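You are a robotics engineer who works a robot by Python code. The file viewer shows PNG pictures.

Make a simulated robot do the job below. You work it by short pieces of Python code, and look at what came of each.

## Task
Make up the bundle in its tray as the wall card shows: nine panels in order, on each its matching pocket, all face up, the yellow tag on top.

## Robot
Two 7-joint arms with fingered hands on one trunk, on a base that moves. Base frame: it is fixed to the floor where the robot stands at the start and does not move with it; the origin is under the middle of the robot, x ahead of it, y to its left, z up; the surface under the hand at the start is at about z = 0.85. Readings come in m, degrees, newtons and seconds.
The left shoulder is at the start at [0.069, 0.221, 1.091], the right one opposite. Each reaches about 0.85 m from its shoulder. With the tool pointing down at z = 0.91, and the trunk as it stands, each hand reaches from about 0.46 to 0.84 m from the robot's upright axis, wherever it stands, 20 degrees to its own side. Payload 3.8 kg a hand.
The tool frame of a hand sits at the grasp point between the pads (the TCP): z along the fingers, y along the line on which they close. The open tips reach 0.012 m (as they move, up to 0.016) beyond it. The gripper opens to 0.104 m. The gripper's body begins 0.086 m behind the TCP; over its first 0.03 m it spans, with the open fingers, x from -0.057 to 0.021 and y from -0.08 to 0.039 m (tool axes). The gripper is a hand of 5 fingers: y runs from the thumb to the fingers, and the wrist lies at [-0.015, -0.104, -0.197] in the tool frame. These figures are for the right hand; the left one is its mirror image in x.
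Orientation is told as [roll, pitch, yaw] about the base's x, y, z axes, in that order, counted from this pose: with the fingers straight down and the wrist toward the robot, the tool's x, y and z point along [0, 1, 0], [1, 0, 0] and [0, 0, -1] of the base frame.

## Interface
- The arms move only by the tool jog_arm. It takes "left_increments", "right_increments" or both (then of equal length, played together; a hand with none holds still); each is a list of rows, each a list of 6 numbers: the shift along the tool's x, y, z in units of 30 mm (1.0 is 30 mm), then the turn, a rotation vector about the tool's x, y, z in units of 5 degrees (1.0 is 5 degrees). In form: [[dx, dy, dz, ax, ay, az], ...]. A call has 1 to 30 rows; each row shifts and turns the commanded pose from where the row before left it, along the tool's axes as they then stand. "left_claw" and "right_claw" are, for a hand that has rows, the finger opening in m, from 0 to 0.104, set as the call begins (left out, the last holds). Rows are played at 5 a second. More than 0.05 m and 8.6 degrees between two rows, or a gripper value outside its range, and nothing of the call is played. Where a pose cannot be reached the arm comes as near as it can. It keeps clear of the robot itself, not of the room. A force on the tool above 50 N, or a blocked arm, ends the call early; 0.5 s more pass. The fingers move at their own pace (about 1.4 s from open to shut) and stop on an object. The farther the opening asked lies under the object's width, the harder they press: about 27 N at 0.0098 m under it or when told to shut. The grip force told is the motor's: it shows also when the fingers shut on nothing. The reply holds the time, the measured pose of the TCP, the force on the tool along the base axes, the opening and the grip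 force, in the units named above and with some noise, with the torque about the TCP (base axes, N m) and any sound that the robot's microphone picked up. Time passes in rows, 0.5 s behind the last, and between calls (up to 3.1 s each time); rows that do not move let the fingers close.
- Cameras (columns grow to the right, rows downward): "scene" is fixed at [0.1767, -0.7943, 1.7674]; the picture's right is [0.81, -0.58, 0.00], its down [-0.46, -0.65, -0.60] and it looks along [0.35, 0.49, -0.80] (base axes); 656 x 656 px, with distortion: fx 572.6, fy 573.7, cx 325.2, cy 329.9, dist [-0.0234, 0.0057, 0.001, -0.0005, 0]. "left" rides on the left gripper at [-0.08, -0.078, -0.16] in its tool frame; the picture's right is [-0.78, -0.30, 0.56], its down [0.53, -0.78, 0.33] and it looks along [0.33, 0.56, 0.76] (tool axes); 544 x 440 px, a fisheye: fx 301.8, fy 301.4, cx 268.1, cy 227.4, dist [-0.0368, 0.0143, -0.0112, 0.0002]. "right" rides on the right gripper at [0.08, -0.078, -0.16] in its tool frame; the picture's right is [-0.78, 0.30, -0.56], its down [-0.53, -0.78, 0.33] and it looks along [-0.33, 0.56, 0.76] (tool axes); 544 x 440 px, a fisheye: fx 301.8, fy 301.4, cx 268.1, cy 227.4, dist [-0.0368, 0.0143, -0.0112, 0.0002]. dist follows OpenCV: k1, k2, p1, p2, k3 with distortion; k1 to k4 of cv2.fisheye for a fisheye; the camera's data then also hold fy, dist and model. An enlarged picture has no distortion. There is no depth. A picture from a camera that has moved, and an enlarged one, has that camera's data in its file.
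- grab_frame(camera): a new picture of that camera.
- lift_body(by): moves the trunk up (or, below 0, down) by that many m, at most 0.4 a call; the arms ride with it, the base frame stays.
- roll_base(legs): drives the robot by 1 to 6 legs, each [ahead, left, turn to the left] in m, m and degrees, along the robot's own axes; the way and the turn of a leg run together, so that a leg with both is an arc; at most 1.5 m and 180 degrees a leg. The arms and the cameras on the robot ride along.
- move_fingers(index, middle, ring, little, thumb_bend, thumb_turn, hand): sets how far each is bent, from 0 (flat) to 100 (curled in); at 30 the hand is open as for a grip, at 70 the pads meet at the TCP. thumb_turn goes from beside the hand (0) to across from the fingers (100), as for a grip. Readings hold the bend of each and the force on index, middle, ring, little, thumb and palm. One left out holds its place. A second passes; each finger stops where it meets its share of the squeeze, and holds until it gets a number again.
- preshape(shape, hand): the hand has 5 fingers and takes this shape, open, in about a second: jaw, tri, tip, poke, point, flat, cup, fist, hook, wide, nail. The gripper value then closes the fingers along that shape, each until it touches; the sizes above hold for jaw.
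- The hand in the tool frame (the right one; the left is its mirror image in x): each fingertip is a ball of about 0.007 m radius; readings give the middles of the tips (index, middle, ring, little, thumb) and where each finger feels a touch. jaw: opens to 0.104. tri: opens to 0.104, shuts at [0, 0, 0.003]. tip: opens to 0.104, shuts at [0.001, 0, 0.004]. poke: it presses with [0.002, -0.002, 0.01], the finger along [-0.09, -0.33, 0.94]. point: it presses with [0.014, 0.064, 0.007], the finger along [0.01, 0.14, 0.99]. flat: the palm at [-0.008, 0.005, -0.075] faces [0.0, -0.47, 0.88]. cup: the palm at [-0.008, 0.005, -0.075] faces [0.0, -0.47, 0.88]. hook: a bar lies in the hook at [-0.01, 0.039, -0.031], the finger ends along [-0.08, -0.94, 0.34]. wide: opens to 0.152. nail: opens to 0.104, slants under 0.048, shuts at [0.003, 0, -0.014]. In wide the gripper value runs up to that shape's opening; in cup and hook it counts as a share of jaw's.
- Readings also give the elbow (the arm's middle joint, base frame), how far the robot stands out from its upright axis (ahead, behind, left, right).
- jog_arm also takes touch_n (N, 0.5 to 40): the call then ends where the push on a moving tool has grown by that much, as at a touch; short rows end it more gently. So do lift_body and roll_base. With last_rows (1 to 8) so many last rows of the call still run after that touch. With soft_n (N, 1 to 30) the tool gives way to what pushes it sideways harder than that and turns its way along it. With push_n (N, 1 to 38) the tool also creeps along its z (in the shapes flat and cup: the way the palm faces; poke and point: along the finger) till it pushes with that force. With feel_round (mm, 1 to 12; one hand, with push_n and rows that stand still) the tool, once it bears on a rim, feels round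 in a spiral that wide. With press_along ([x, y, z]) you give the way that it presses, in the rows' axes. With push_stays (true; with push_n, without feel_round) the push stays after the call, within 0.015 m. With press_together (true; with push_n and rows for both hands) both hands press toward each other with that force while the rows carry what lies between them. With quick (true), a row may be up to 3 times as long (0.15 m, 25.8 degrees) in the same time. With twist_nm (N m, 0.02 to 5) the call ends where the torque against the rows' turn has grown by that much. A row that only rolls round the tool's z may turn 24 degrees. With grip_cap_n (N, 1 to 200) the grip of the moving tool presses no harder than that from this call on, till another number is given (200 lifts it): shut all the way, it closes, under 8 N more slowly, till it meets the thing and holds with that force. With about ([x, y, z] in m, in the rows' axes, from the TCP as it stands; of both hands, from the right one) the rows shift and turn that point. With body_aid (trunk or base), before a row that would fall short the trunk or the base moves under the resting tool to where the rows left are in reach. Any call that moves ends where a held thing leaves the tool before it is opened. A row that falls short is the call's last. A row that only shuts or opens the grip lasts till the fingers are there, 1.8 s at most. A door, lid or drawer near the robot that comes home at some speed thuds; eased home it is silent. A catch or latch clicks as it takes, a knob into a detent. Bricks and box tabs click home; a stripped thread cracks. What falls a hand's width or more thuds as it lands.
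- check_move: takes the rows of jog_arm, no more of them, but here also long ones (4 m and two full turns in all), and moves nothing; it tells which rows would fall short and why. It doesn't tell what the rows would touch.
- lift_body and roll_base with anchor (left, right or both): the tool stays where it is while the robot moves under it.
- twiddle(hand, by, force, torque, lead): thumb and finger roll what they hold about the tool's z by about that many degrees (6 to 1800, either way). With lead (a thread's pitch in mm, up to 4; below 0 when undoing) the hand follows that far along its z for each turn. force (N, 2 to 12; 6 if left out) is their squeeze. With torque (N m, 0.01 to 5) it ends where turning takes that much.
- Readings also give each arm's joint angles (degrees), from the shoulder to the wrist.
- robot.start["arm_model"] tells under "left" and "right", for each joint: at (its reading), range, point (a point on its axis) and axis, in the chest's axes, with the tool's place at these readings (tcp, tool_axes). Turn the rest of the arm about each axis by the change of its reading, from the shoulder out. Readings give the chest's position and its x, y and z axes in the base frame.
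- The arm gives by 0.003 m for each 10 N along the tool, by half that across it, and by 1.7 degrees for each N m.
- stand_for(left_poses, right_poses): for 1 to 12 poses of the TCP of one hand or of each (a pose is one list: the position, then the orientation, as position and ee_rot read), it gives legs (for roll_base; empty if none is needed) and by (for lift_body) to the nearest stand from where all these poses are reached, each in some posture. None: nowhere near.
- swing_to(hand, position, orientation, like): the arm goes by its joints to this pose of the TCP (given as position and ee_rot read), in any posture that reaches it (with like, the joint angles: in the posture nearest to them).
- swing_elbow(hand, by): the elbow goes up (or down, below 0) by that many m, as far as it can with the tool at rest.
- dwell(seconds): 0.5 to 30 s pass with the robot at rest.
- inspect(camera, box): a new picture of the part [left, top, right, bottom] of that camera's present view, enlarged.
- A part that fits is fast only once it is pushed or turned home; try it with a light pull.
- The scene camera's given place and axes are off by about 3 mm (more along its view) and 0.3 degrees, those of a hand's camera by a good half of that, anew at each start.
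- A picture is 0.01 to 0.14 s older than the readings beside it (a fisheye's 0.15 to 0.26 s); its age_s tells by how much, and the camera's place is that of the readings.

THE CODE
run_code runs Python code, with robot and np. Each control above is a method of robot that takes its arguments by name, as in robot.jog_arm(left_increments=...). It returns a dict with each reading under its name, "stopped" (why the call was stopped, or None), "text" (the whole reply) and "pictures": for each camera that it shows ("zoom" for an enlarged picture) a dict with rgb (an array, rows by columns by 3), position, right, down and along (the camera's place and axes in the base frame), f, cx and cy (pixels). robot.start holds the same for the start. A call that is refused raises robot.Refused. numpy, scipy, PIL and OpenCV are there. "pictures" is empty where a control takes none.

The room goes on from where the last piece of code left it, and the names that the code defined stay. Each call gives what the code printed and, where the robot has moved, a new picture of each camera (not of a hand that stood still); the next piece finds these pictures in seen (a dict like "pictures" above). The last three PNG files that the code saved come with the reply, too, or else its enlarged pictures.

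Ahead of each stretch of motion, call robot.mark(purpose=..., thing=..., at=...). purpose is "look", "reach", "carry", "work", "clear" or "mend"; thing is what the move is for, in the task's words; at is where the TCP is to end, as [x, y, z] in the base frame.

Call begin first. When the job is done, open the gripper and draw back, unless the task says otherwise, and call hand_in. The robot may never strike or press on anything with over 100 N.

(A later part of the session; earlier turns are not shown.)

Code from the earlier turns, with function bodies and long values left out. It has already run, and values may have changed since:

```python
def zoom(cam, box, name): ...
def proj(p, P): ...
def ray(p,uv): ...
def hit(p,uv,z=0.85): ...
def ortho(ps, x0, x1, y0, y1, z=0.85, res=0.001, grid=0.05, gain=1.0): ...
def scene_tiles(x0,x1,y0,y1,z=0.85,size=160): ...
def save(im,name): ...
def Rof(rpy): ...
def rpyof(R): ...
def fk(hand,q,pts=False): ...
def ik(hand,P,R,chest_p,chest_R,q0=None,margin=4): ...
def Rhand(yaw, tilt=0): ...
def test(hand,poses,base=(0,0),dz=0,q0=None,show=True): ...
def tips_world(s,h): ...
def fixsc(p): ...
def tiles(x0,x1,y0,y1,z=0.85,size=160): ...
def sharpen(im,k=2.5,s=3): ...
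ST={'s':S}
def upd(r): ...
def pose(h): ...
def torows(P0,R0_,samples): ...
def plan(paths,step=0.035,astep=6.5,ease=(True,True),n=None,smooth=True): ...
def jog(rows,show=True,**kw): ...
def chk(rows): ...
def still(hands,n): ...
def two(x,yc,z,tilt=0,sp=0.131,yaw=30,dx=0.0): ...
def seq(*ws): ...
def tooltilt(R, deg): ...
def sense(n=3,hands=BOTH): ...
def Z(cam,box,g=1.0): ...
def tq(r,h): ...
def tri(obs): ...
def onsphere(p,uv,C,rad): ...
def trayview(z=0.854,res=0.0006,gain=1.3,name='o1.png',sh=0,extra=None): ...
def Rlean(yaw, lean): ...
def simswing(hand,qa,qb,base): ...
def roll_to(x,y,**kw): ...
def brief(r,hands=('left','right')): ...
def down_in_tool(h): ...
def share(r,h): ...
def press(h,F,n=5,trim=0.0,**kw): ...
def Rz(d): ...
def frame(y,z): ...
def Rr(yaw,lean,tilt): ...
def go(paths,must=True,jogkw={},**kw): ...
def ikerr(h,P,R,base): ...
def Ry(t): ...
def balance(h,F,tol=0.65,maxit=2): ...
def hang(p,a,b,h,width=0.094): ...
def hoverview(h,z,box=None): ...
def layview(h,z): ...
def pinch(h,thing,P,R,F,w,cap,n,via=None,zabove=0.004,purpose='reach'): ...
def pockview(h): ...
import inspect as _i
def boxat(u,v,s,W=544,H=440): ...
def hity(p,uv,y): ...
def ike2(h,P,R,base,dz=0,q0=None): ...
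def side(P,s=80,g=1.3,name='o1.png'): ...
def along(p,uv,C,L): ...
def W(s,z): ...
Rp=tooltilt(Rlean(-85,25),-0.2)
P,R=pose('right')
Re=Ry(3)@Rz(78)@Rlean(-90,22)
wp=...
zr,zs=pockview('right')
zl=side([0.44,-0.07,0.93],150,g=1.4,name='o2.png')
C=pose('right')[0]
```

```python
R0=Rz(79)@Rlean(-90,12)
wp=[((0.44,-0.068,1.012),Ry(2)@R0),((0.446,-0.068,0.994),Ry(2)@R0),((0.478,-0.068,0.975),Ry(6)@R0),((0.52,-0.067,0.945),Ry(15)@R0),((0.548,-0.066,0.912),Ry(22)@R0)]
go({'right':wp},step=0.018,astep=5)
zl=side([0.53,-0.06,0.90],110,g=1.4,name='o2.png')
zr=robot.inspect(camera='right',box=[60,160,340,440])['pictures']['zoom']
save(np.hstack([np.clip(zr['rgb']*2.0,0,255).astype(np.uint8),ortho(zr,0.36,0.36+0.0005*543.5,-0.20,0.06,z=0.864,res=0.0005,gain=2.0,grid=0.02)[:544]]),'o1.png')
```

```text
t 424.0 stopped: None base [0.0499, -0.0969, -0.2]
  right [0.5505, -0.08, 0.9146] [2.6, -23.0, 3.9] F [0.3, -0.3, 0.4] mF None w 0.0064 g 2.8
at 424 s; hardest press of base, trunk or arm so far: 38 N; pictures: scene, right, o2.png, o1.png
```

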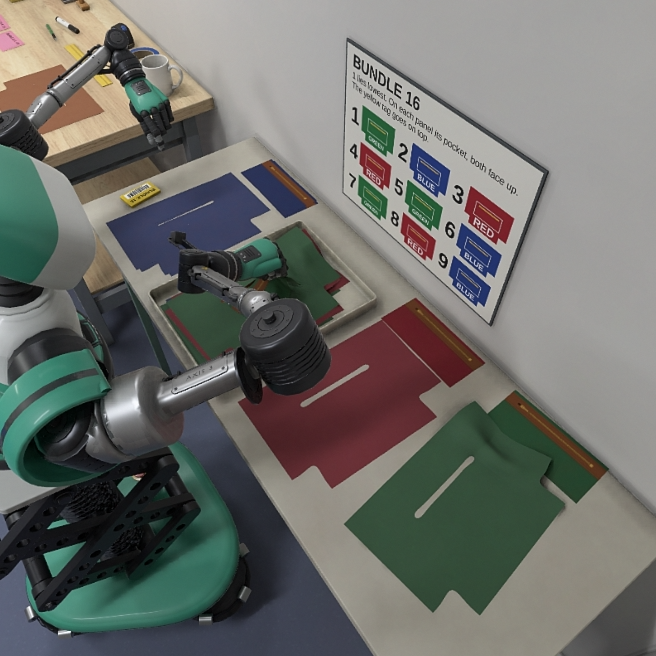

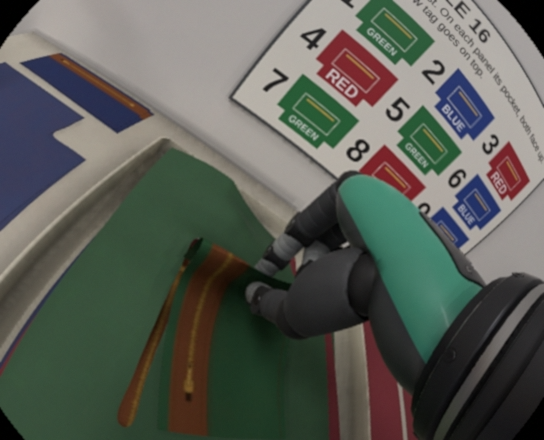

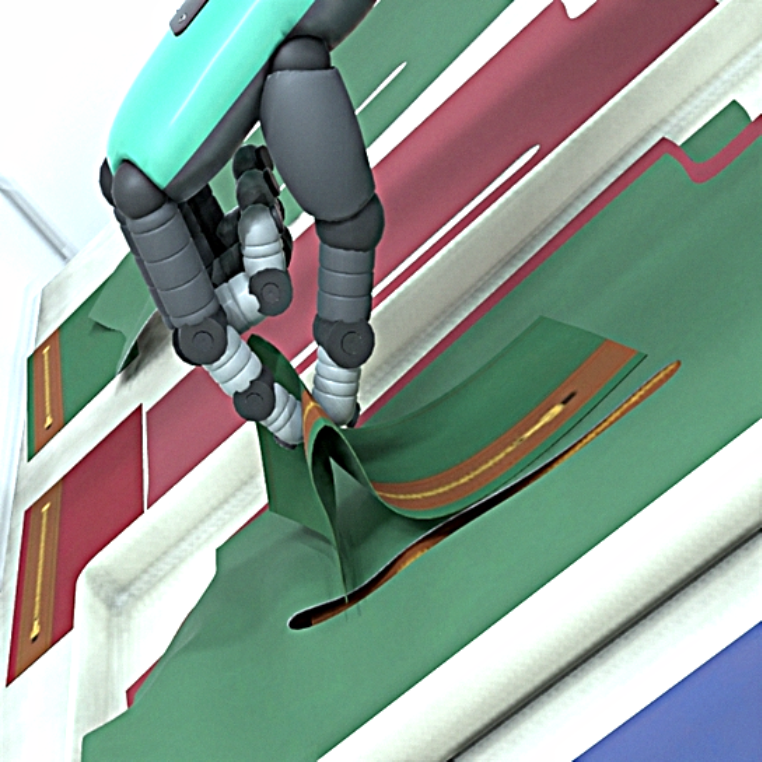

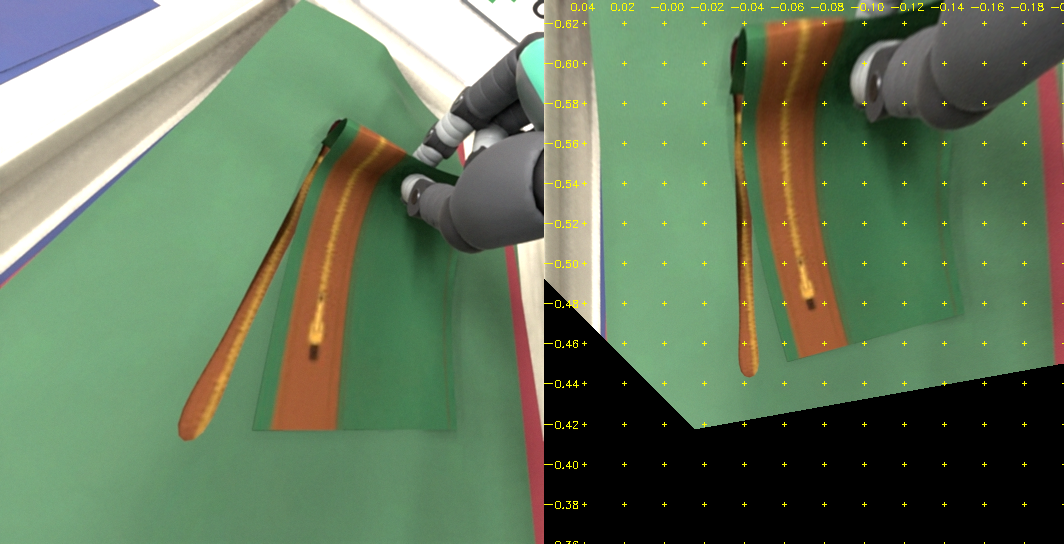

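```python
t=ST['s']['text']; print(t[:200]); print([l for l in t.split('\n') if 'right' in l or 'short' in l or 'stopp' in l])
print(np.round(rpyof(Ry(22)@R0),1), np.round(rpyof(pose('right')[1]),1), np.round(pose('right')[0],4))
```

```text
t: 424.0
left_position: [0.5236, 0.3878, 0.9691]
left_ee_rot: [0.0, -14.0, -87.9]
left_contact_force: [-0.3, 0.1, 0.6]
left_wrist_torque: [-0.02, -0.02, -0.04]
left_gripper_width: 0.0392
left_grasp_fo
['right_position: [0.5505, -0.08, 0.9146]', 'right_ee_rot: [2.6, -23.0, 3.9]', 'right_contact_force: [0.3, -0.3, 0.4]', 'right_wrist_torque: [0.0, -0.01, -0.02]', 'right_gripper_width: 0.0064', 'right_grasp_force: 2.8', 'right_shape: tip', 'right_bend: [70.0, 97.0, 99.0, 100.0, 67.0, 100.0]', 'right_finger forces: [0.0, 0.0, 0.0, 0.1, 0.0, 0.0]', 'right_fingertips: [[0.0, 0.0074, 0.0033], [-0.009, -0.0036, -0.0546], [-0.0248, -0.0062, -0.0606], [-0.0357, -0.0067, -0.0673], [0.0, -0.0096, 0.0022]]', 'right_joint angles: [124.1, 24.9, -114.5, 126.6, 35.9, -78.2, 113.0]', 'right_elbow: [0.3797, -0.4199, 1.1782]', "right joints allow a turn about the tool's z of: [80.0, -80.0]"]
[ -0. -22.  -0.] [  2.6 -23.    3.9] [ 0.5505 -0.08    0.9146]
at 424 s; hardest press of base, trunk or arm so far: 38 N; pictures: none, as the robot has not moved
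```

```python
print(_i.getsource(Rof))
R0=np.array([[0,1,0],[1,0,0],[0,0,-1.]])
print(np.round(rpyof(Rz(79)@Rlean(-90,12)),1), np.round(Rof([0,0,0]),2))
# names that the helpers rely on
used=set()
import types
for k,v in list(globals().items()):
    if isinstance(v,types.FunctionType) and v.__globals__ is globals():
        st=[v.__code__]
        while st:
            c=st.pop(); used|=set(c.co_names); st+=[x for x in c.co_consts if isinstance(x,types.CodeType)]
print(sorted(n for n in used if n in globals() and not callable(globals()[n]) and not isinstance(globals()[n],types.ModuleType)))
print([ (n,type(globals()[n]).__name__) for n in ['Z','W','side','hity','along','Rr','frame','zoom']])
```

```text
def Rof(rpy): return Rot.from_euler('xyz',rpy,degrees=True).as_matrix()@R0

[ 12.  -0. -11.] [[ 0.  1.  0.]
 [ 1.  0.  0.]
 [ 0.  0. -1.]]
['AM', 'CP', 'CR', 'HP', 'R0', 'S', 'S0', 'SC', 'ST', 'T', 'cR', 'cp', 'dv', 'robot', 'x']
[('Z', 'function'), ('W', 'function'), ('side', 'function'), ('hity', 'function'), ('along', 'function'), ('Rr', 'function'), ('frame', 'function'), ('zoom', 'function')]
at 424 s; hardest press of base, trunk or arm so far: 38 N; pictures: none, as the robot has not moved
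```

```python
robot.mark(purpose='mend',thing='green pocket 5',at=[0.44,-0.068,1.012])
Rq=Rz(79)@Rlean(-90,12)
go({'right':[((0.53,-0.078,0.96),Ry(14)@Rz(86)@Rlean(-90,6)),((0.49,-0.073,1.005),Ry(6)@Rq),((0.438,-0.068,1.012),Ry(2)@Rq)]},step=0.026,astep=6)
zr,zs=pockview('right')
zl=side([0.44,-0.07,0.92],130,g=1.4,name='o2.png')
```

```text
t 426.1 stopped: None base [0.0499, -0.0969, -0.2]
  right [0.4359, -0.0671, 1.01] [12.2, -2.5, -11.6] F [0.8, 0.6, -0.2] mF None w 0.0027 g 2.8
at 426 s; hardest press of base, trunk or arm so far: 38 N; pictures: scene, right, o1.png, o2.png
```

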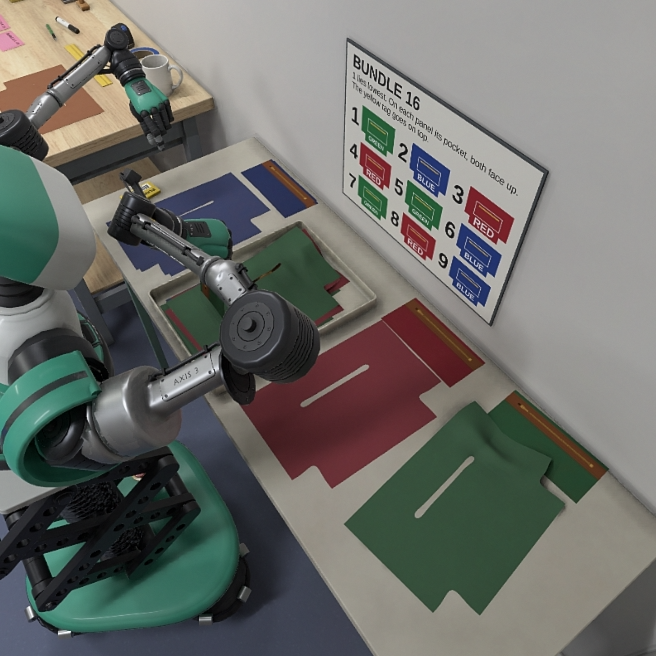

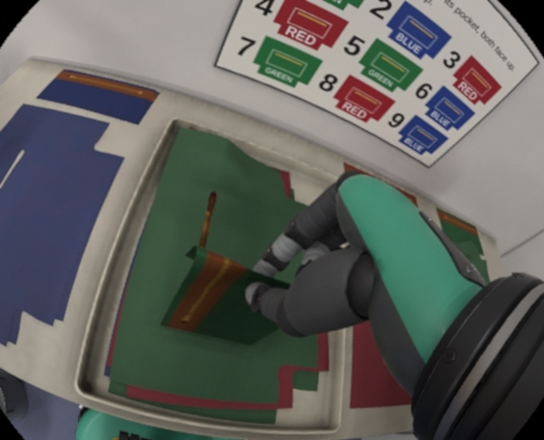

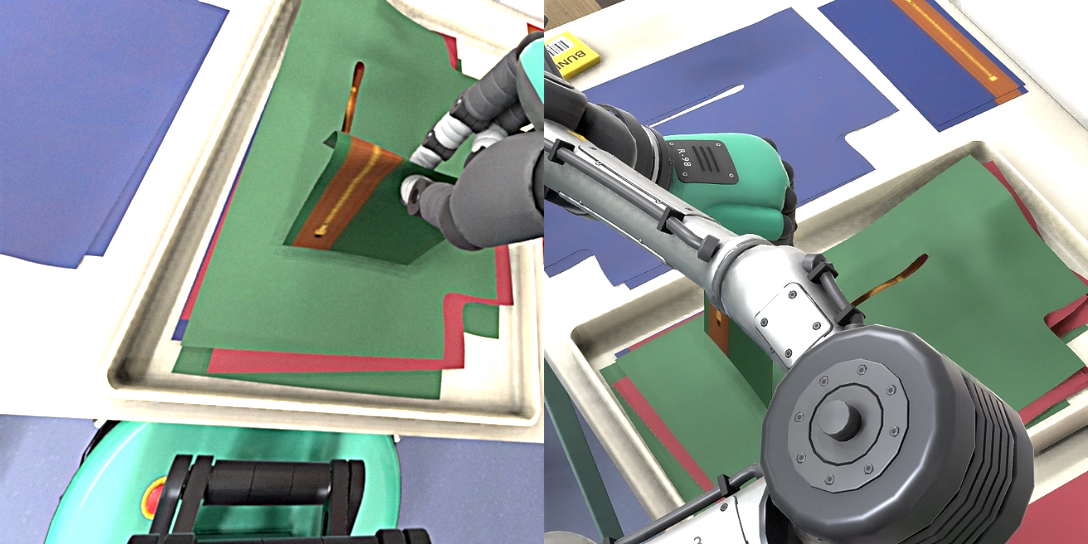

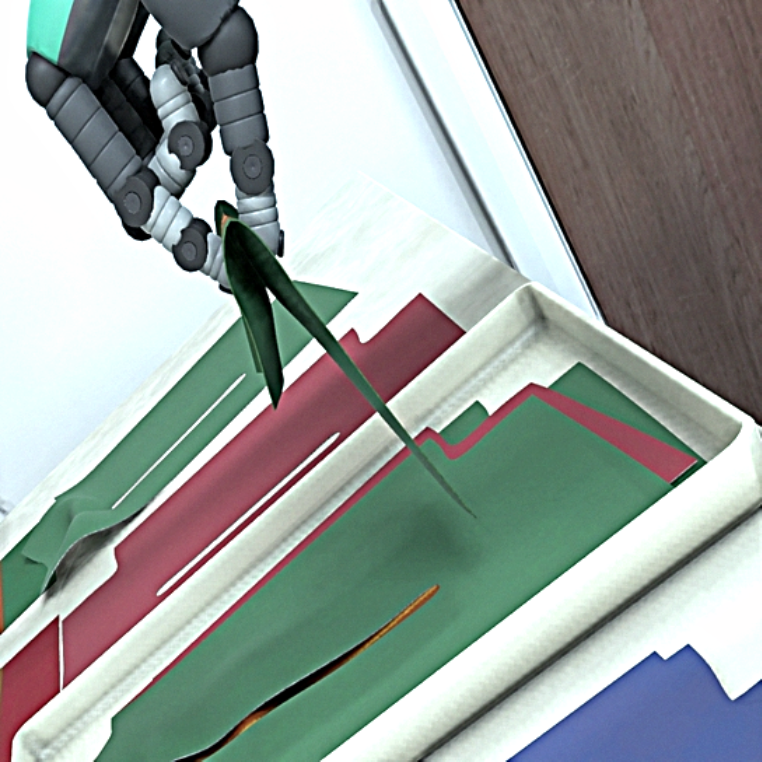

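```python
C=pose('right')[0]
rel,ang=hang(zr,(283,245),(410,263),'right')
X,e=tri([(zr,(283,245)),(zl,np.array((477,519))/1.4),(zs,np.array((704-544,335))*656/544)]); print('BL',np.round(X,3),round(e,4),np.round(X-C,3))
X,e=tri([(zr,(324,143)),(zl,np.array((276,409))/1.4)]); print('flap L',np.round(X-C,3),round(e,4))
print('flap R',np.round(hity(zl,np.array((258,373))/1.4,-0.112)-C,3),'crest L',np.round(hity(zl,np.array((233,222))/1.4,-0.02)-C,3))
```

```text
left [ 0.411 -0.015  0.891] right [ 0.415 -0.108  0.891] mid-rel [-0.023  0.006 -0.119] len 0.121 turned 2.2
BL [ 0.413 -0.014  0.887] 0.0031 [-0.023  0.053 -0.123]
flap L [ 0.021  0.049 -0.038] 0.0002
flap R [ 0.022 -0.045 -0.046] crest L [-0.002  0.047  0.017]
at 426 s; hardest press of base, trunk or arm so far: 38 N; pictures: none, as the robot has not moved
```

```python
robot.mark(purpose='carry',thing='green pocket 5',at=[0.538,-0.069,0.886])
Rq=Rz(77.5)@Rlean(-90,11)
wp=[((0.454,-0.071,0.992),Ry(2)@Rq),((0.463,-0.071,0.978),Ry(3)@Rq),((0.489,-0.070,0.958),Ry(8)@Rq),((0.519,-0.069,0.935),Ry(18)@Rq),((0.539,-0.068,0.912),Ry(27)@Rq)]
go({'right':wp},step=0.018,astep=5)
zl=side([0.53,-0.06,0.90],110,g=1.4,name='o2.png')
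zr=robot.inspect(camera='right',box=[60,160,340,440])['pictures']['zoom']
save(np.hstack([np.clip(zr['rgb']*2.0,0,255).astype(np.uint8),ortho(zr,0.36,0.36+0.0005*543.5,-0.20,0.06,z=0.864,res=0.0005,gain=2.0,grid=0.02)[:544]]),'o1.png')
```

```text
t 429.0 stopped: None base [0.0499, -0.0969, -0.2]
  right [0.5389, -0.0682, 0.9134] [17.3, -26.0, -13.6] F [0.6, -0.1, 0.5] mF None w 0.0025 g 2.5
at 429 s; hardest press of base, trunk or arm so far: 38 N; pictures: scene, right, o2.png, o1.png
```

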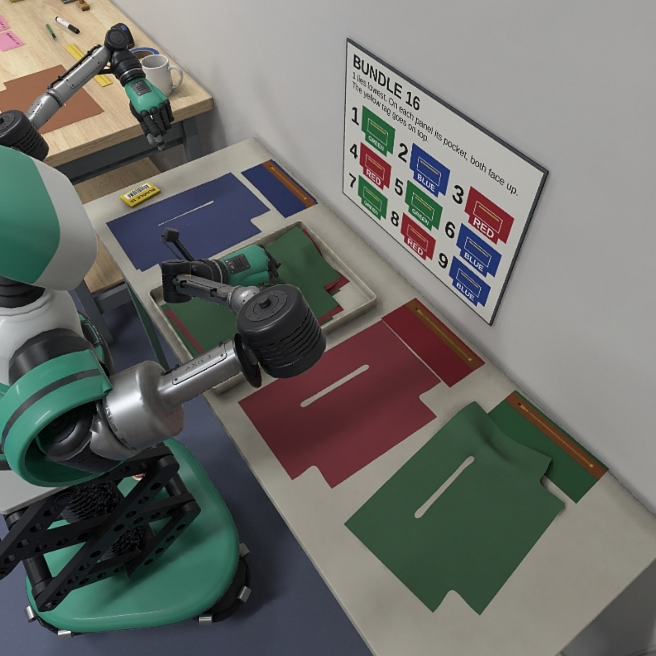

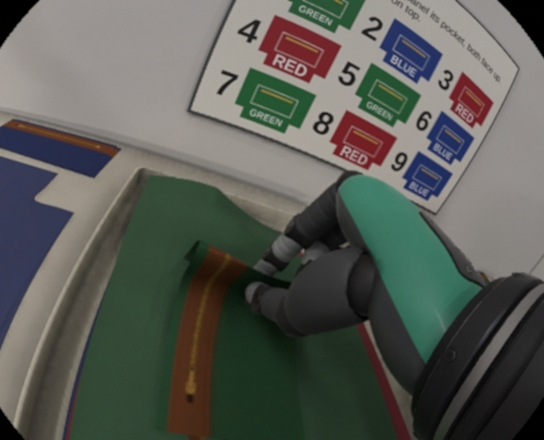

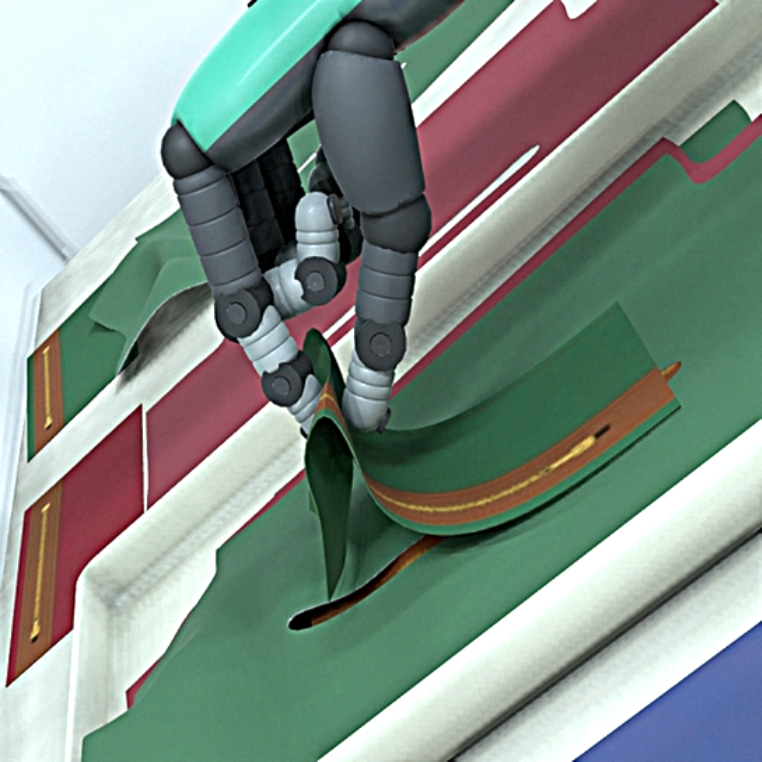

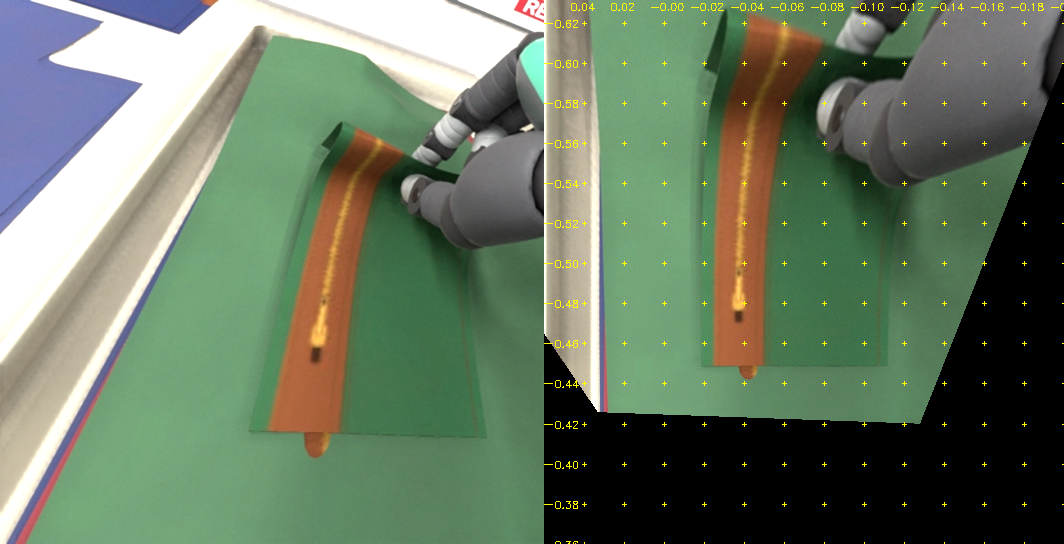

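```python
wp=[((0.538,-0.068,0.902),Ry(27)@Rq),((0.532,-0.068,0.891),Ry(20)@Rq),((0.528,-0.068,0.882),Ry(10)@Rq),((0.531,-0.068,0.877),Ry(1)@Rq)]
go({'right':wp},step=0.01,astep=5)
zl=side([0.53,-0.06,0.90],110,g=1.4,name='o2.png')
zr=robot.inspect(camera='right',box=[60,160,340,440])['pictures']['zoom']
save(np.hstack([np.clip(zr['rgb']*2.0,0,255).astype(np.uint8),ortho(zr,0.36,0.36+0.0005*543.5,-0.20,0.06,z=0.864,res=0.0005,gain=2.0,grid=0.02)[:544]]),'o1.png')
```

```text
t 431.1 stopped: None base [0.0499, -0.0969, -0.2]
  right [0.5325, -0.0679, 0.8784] [11.5, -0.7, -12.6] F [0.5, 0.2, 0.2] mF None w 0.0025 g 2.8
at 431 s; hardest press of base, trunk or arm so far: 38 N; pictures: scene, right, o2.png, o1.png
```

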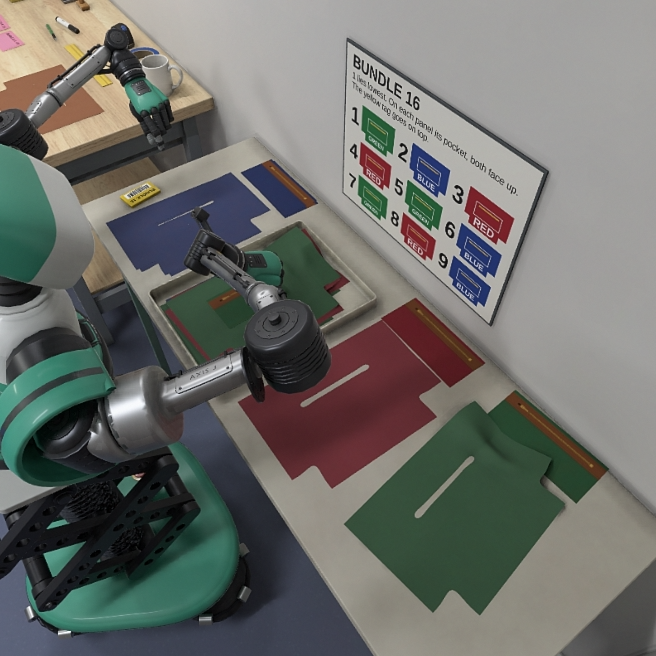

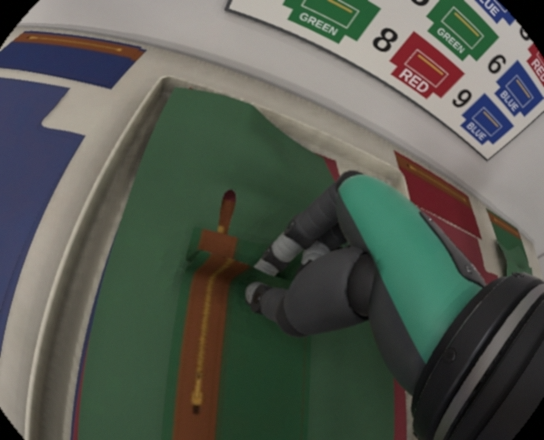

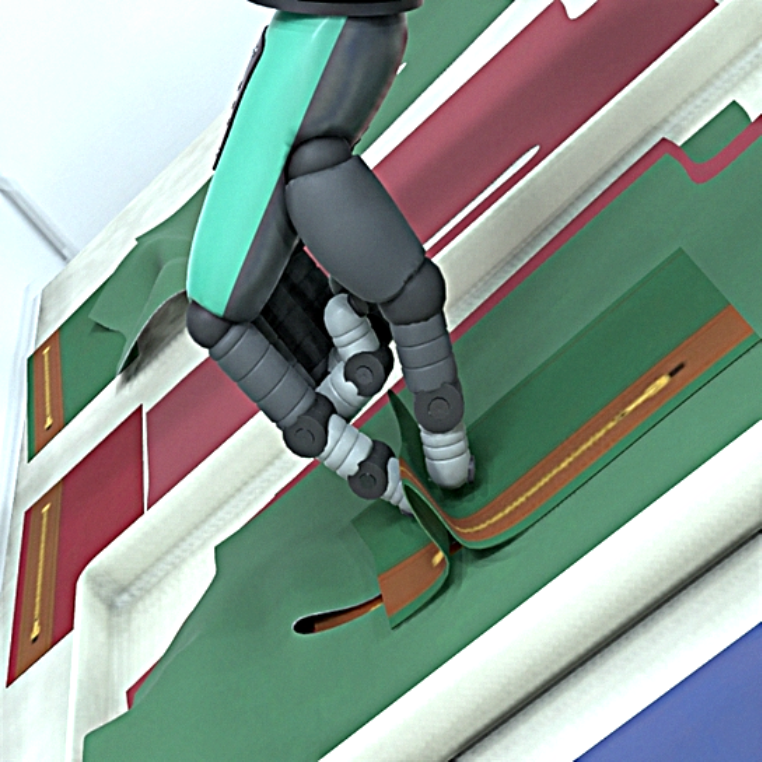

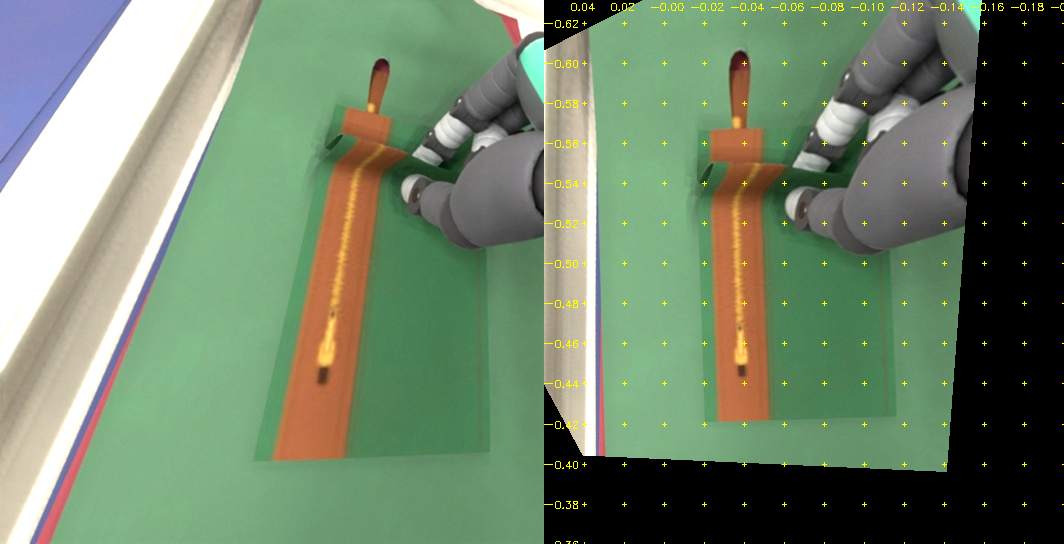

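```python
robot.mark(purpose='clear',thing='green pocket 5',at=[0.56,-0.25,0.99])
P,R=pose('right')
rows=plan({'right':[(P+[0.012,0,-0.005],R),(P+[0.026,0,-0.005],R)]},n=4,ease=(False,True)); rows['right']+=[[0.]*6]
jog(rows,right_claw=0.062)
zl=side([0.55,-0.06,0.89],110,g=1.4,name='o2.png')
```

```text
t 432.6 stopped: None base [0.0499, -0.0969, -0.2]
  right [0.5564, -0.0672, 0.8731] [11.5, -0.7, -12.6] F [-0.5, -0.8, 0.6] mF None w 0.0507 g 3.3
at 433 s; hardest press of base, trunk or arm so far: 38 N; pictures: scene, right, o2.png
```

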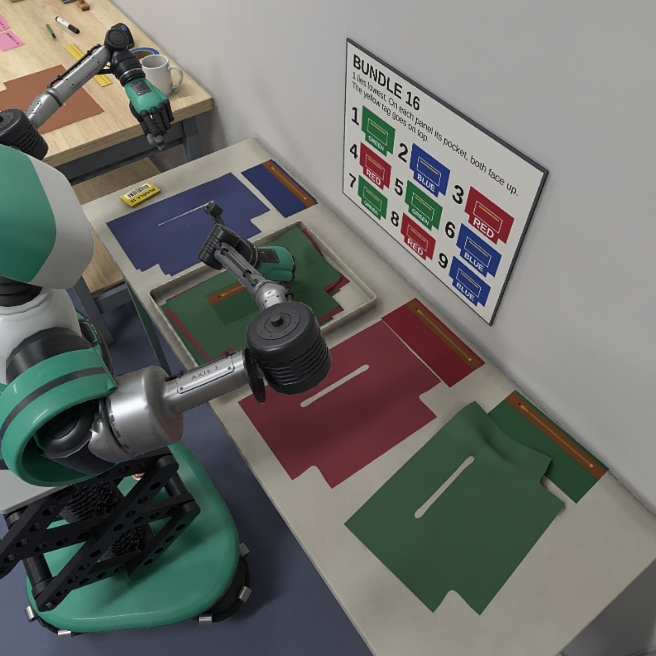

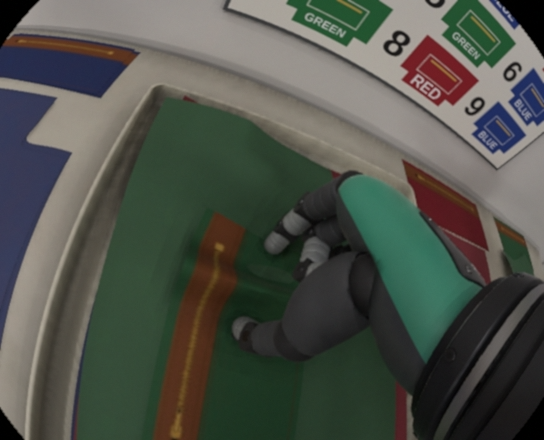

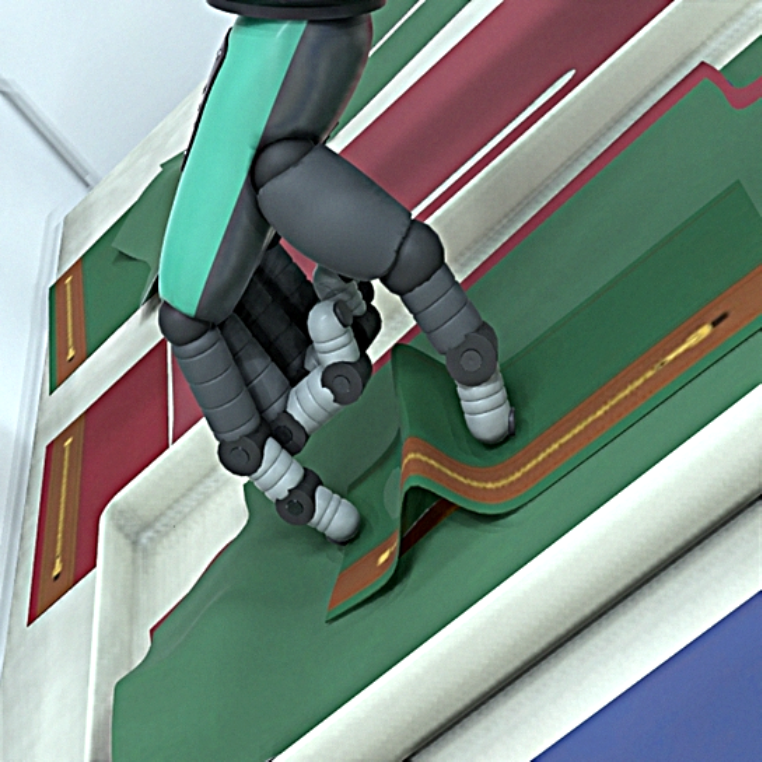

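```python
P,R=pose('right')
rows=plan({'right':[(P+[0.012,0,-0.002],R)]},n=3); rows['right']+=[[0.]*6]
jog(rows,right_claw=0.085)
zl=side([0.55,-0.06,0.89],110,g=1.4,name='o2.png')
print(ST['s']['right_fingertips'])
```

```text
t 434.3 stopped: None base [0.0499, -0.0969, -0.2]
  right [0.5699, -0.0672, 0.8709] [11.5, -0.6, -12.6] F [0.1, -0.7, 3.1] mF None w 0.0877 g 0.0
[[-0.0003, 0.0495, 0.0042], [-0.0089, -0.0024, -0.0472], [-0.0245, -0.0065, -0.0553], [-0.0354, -0.0081, -0.0622], [0.0006, -0.0552, 0.0023]]
at 435 s; hardest press of base, trunk or arm so far: 38 N; pictures: scene, right, o2.png
```

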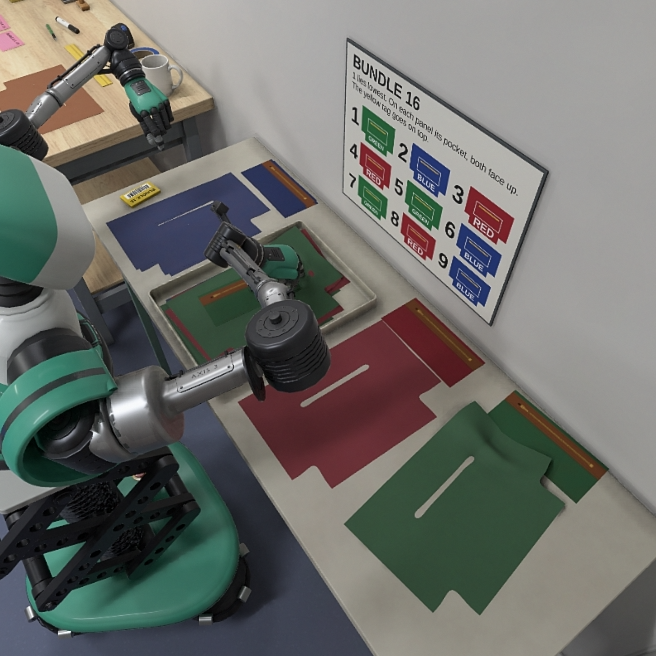

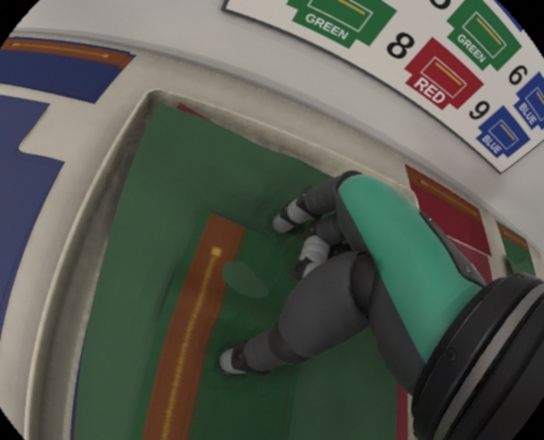

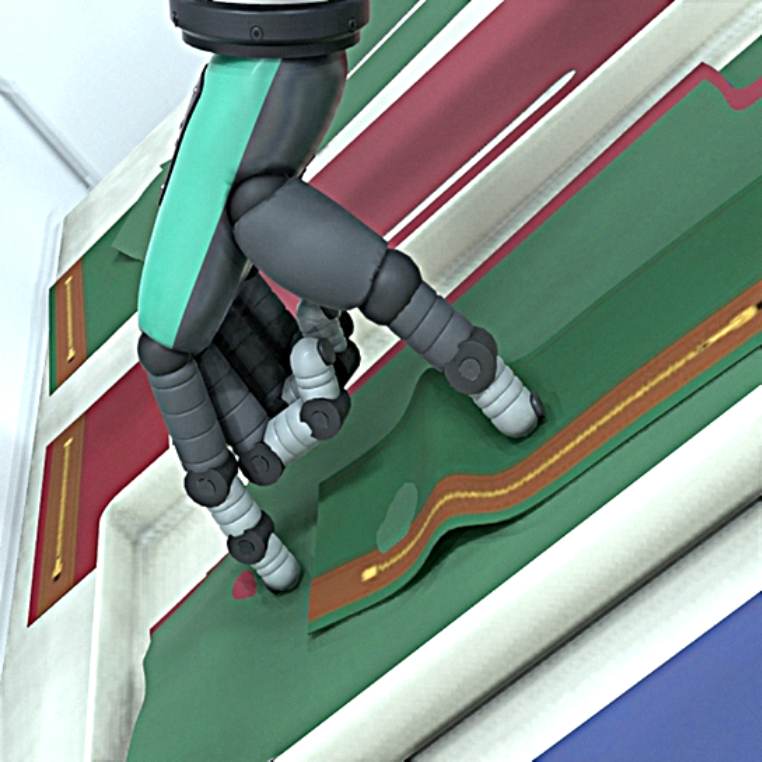

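```python
P,R=pose('right')
robot.mark(purpose='clear',thing='green pocket 5',at=[0.60,-0.45,0.99])
go({'right':[(P+[0,0,0.035],R),((0.575,-0.16,0.97),Rz(82)@Rlean(-90,10)),((0.60,-0.45,0.99),Rhand(3))]},step=0.04)
T=tiles(0.31,0.81,0.06,0.44,size=110)
save(sharpen(ortho(T,0.31,0.81,0.06,0.44,z=0.853,res=0.0005,gain=1.7,grid=0.02),1),'o2.png')
trayview(z=0.866,gain=1.5,name='o1.png');
```

```text
t 437.8 stopped: None base [0.0499, -0.0969, -0.2]
  right [0.5982, -0.4516, 0.9875] [0.1, -0.4, 2.8] F [0.6, -0.2, 0.5] mF None w 0.0847 g 0.0
at 438 s; hardest press of base, trunk or arm so far: 38 N; pictures: scene, right, o2.png, o1.png
```

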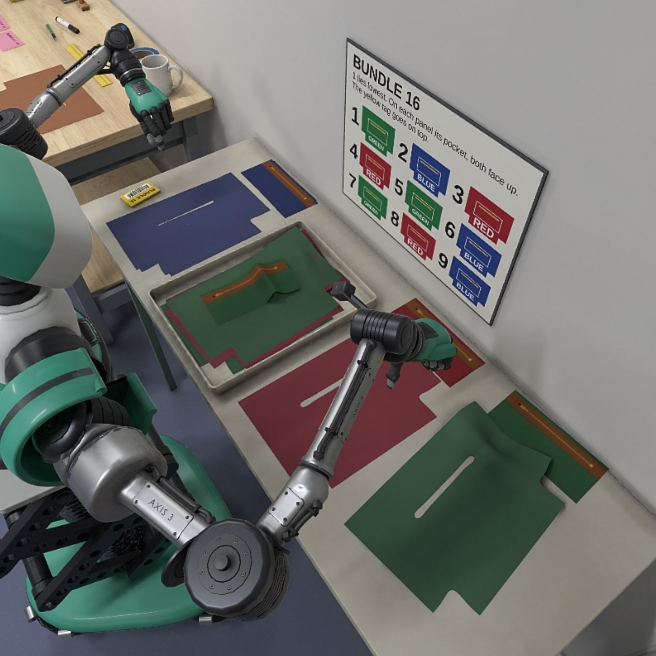

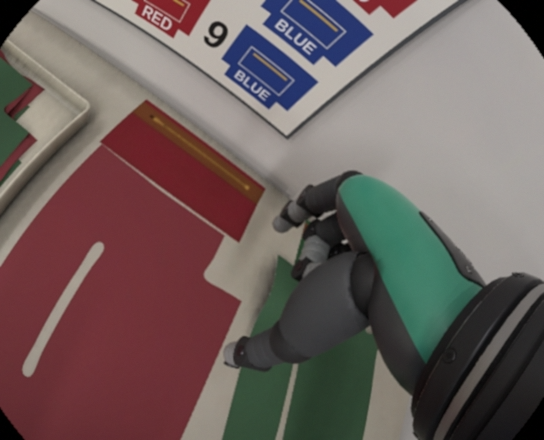

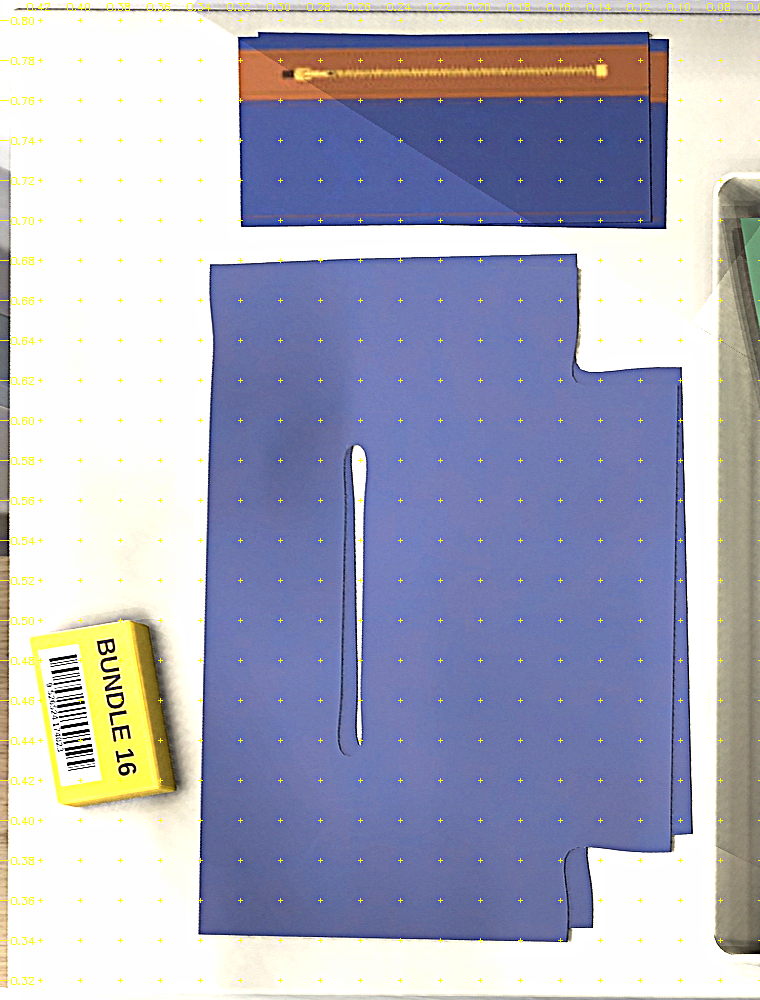

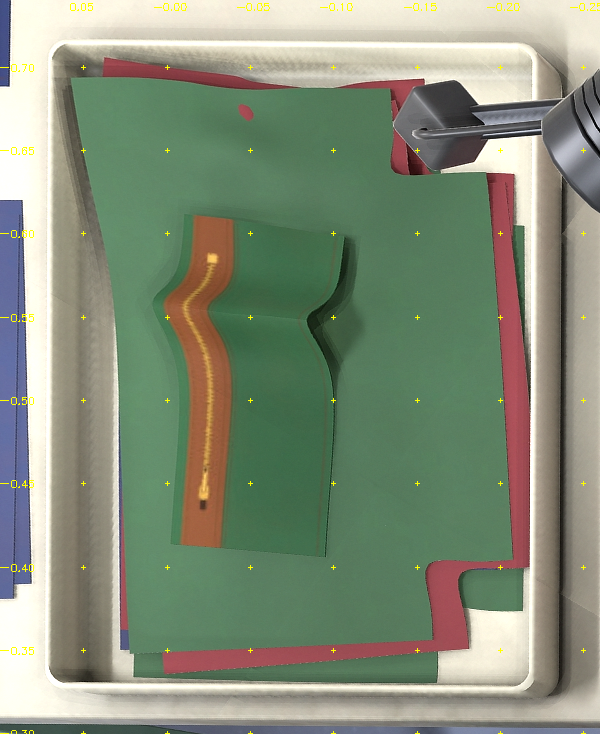

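```python
robot.mark(purpose='work',thing='ridge in green pocket 5',at=[0.545,-0.06,0.871])
Rz_=Rlean(-93,3)
go({'left':[((0.535,0.12,0.96),Rz_),((0.545,-0.055,0.925),Rz_),((0.545,-0.06,0.893),Rz_),((0.545,-0.06,0.871),Rz_)]},step=0.034)
print(ST['s']['left_contact_force'])
save(Z('scene',[190,220,330,360],1.8),'o1.png')
```

```text
t 441.7 stopped: None base [0.0499, -0.0969, -0.2]
  left [0.5446, -0.0608, 0.8728] [2.9, -0.1, -93.0] F [0.7, 1.3, 2.2] mF None w 0.0393 g 0.0
[0.7, 1.3, 2.2]
at 442 s; hardest press of base, trunk or arm so far: 38 N; pictures: scene, left, o1.png
```

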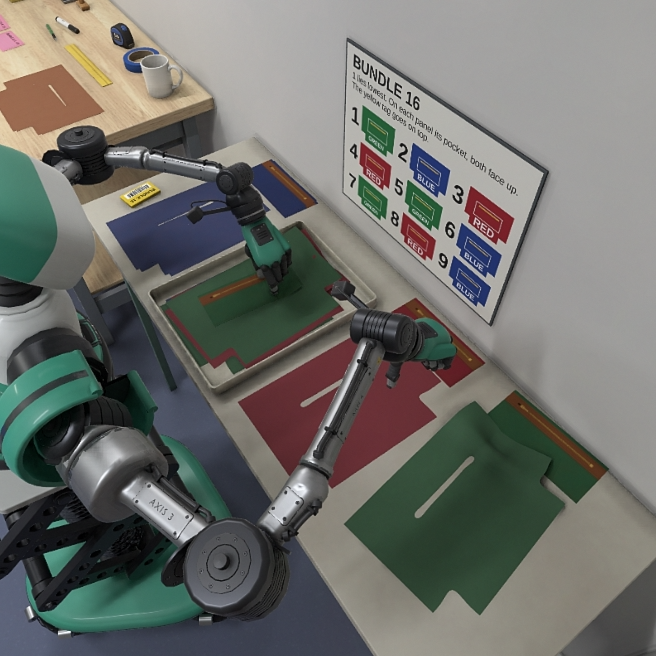

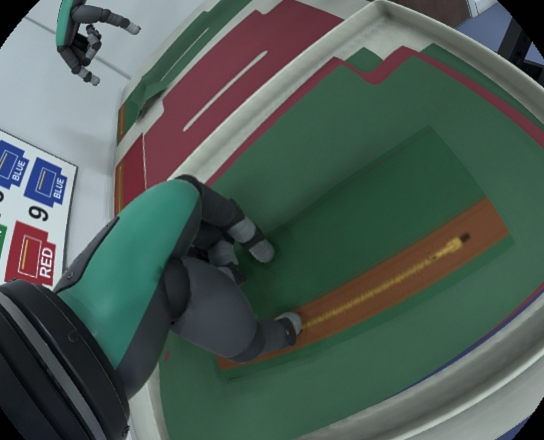

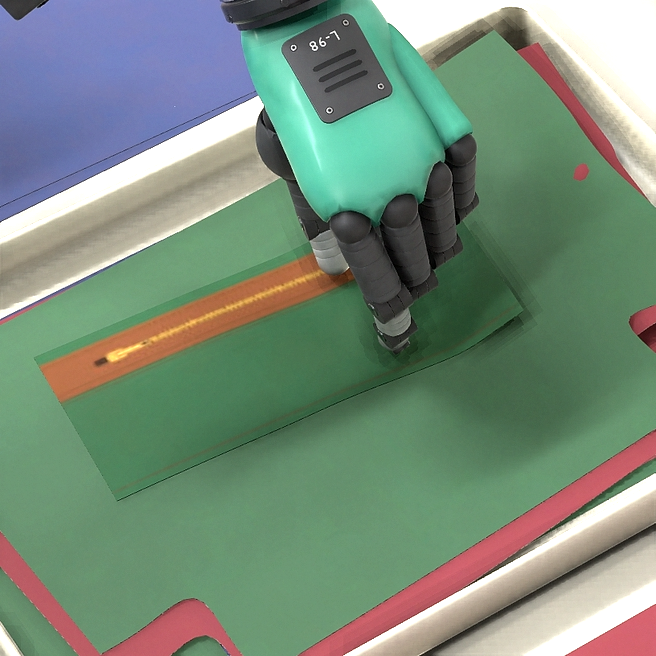

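```python
Rb=tooltilt(Rhand(-1),-0.5)
pinch('left','blue panel 6',(0.631,0.225,0.862),Rb,2.8,0.055,6,12,via=[((0.546,-0.055,0.915),Rz_),((0.58,0.08,0.955),Rhand(-48)),((0.625,0.215,0.935),Rhand(-5))])
save(sharpen(Z('left',[170,150,400,380],1.6),1),'o1.png')
T=tiles(0.31,0.81,0.06,0.44,size=130)
save(ortho(T,0.31,0.81,0.06,0.44,z=0.853,res=0.0007,gain=1.7,grid=0.02),'o2.png')
```

```text
t 445.8 stopped: None base [0.0499, -0.0969, -0.2]
  left [0.6315, 0.2241, 0.8641] [0.1, -0.6, -1.1] F [0.2, 0.7, 0.1] mF None w 0.0551 g 0.0
t 447.3 stopped: None base [0.0499, -0.0969, -0.1]
  left [0.6311, 0.2225, 0.8623] [0.1, -0.6, -1.1] F [0.1, 0.0, 2.8] mF [0.11, 0.0, 2.02] w 0.055 g 0.1
     left Fz 2.8 tau -0.091 index-thumb -2.5 N  tilt -0.60  tips [-0.0002, 0.0346, 0.0037] [-0.0001, -0.0359, 0.0032]
t 448.5 stopped: None base [0.0499, -0.0969, -0.2]
  left [0.6313, 0.2225, 0.8626] [0.0, -0.2, -1.1] F [0.2, 0.0, 4.1] mF [0.47, 0.01, 2.95] w 0.0565 g 0.0
     left Fz 4.1 tau -0.150 index-thumb -4.4 N  tilt -0.20  tips [-0.0002, 0.0353, 0.0044] [0.0002, -0.0344, 0.004]
t 449.6 stopped: None base [0.0499, -0.0969, -0.2]
  left [0.6312, 0.2227, 0.862] [0.0, -0.1, -1.1] F [0.6, 0.5, 2.4] mF [-0.02, 0.45, 2.27] w 0.0554 g 0.1
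     left Fz 2.4 tau 0.040 index-thumb 1.1 N  tilt -0.10  tips [-0.0002, 0.0353, 0.0044] [0.0001, -0.0358, 0.0027]
t 452.6 stopped: None base [0.0499, -0.0969, -0.2]
  left [0.6306, 0.2235, 0.8635] [0.0, -0.2, -1.1] F [-0.8, 0.4, 3.4] mF [0.17, -0.16, 3.01] w 0.0 g 6.0
     left Fz 3.4 tau -0.019 index-thumb -2.5 N  tilt -0.20  tips [-0.0014, 0.004, 0.0038] [0.0004, -0.0072, 0.0042]
at 453 s; hardest press of base, trunk or arm so far: 38 N; pictures: scene, left, o1.png, o2.png
```

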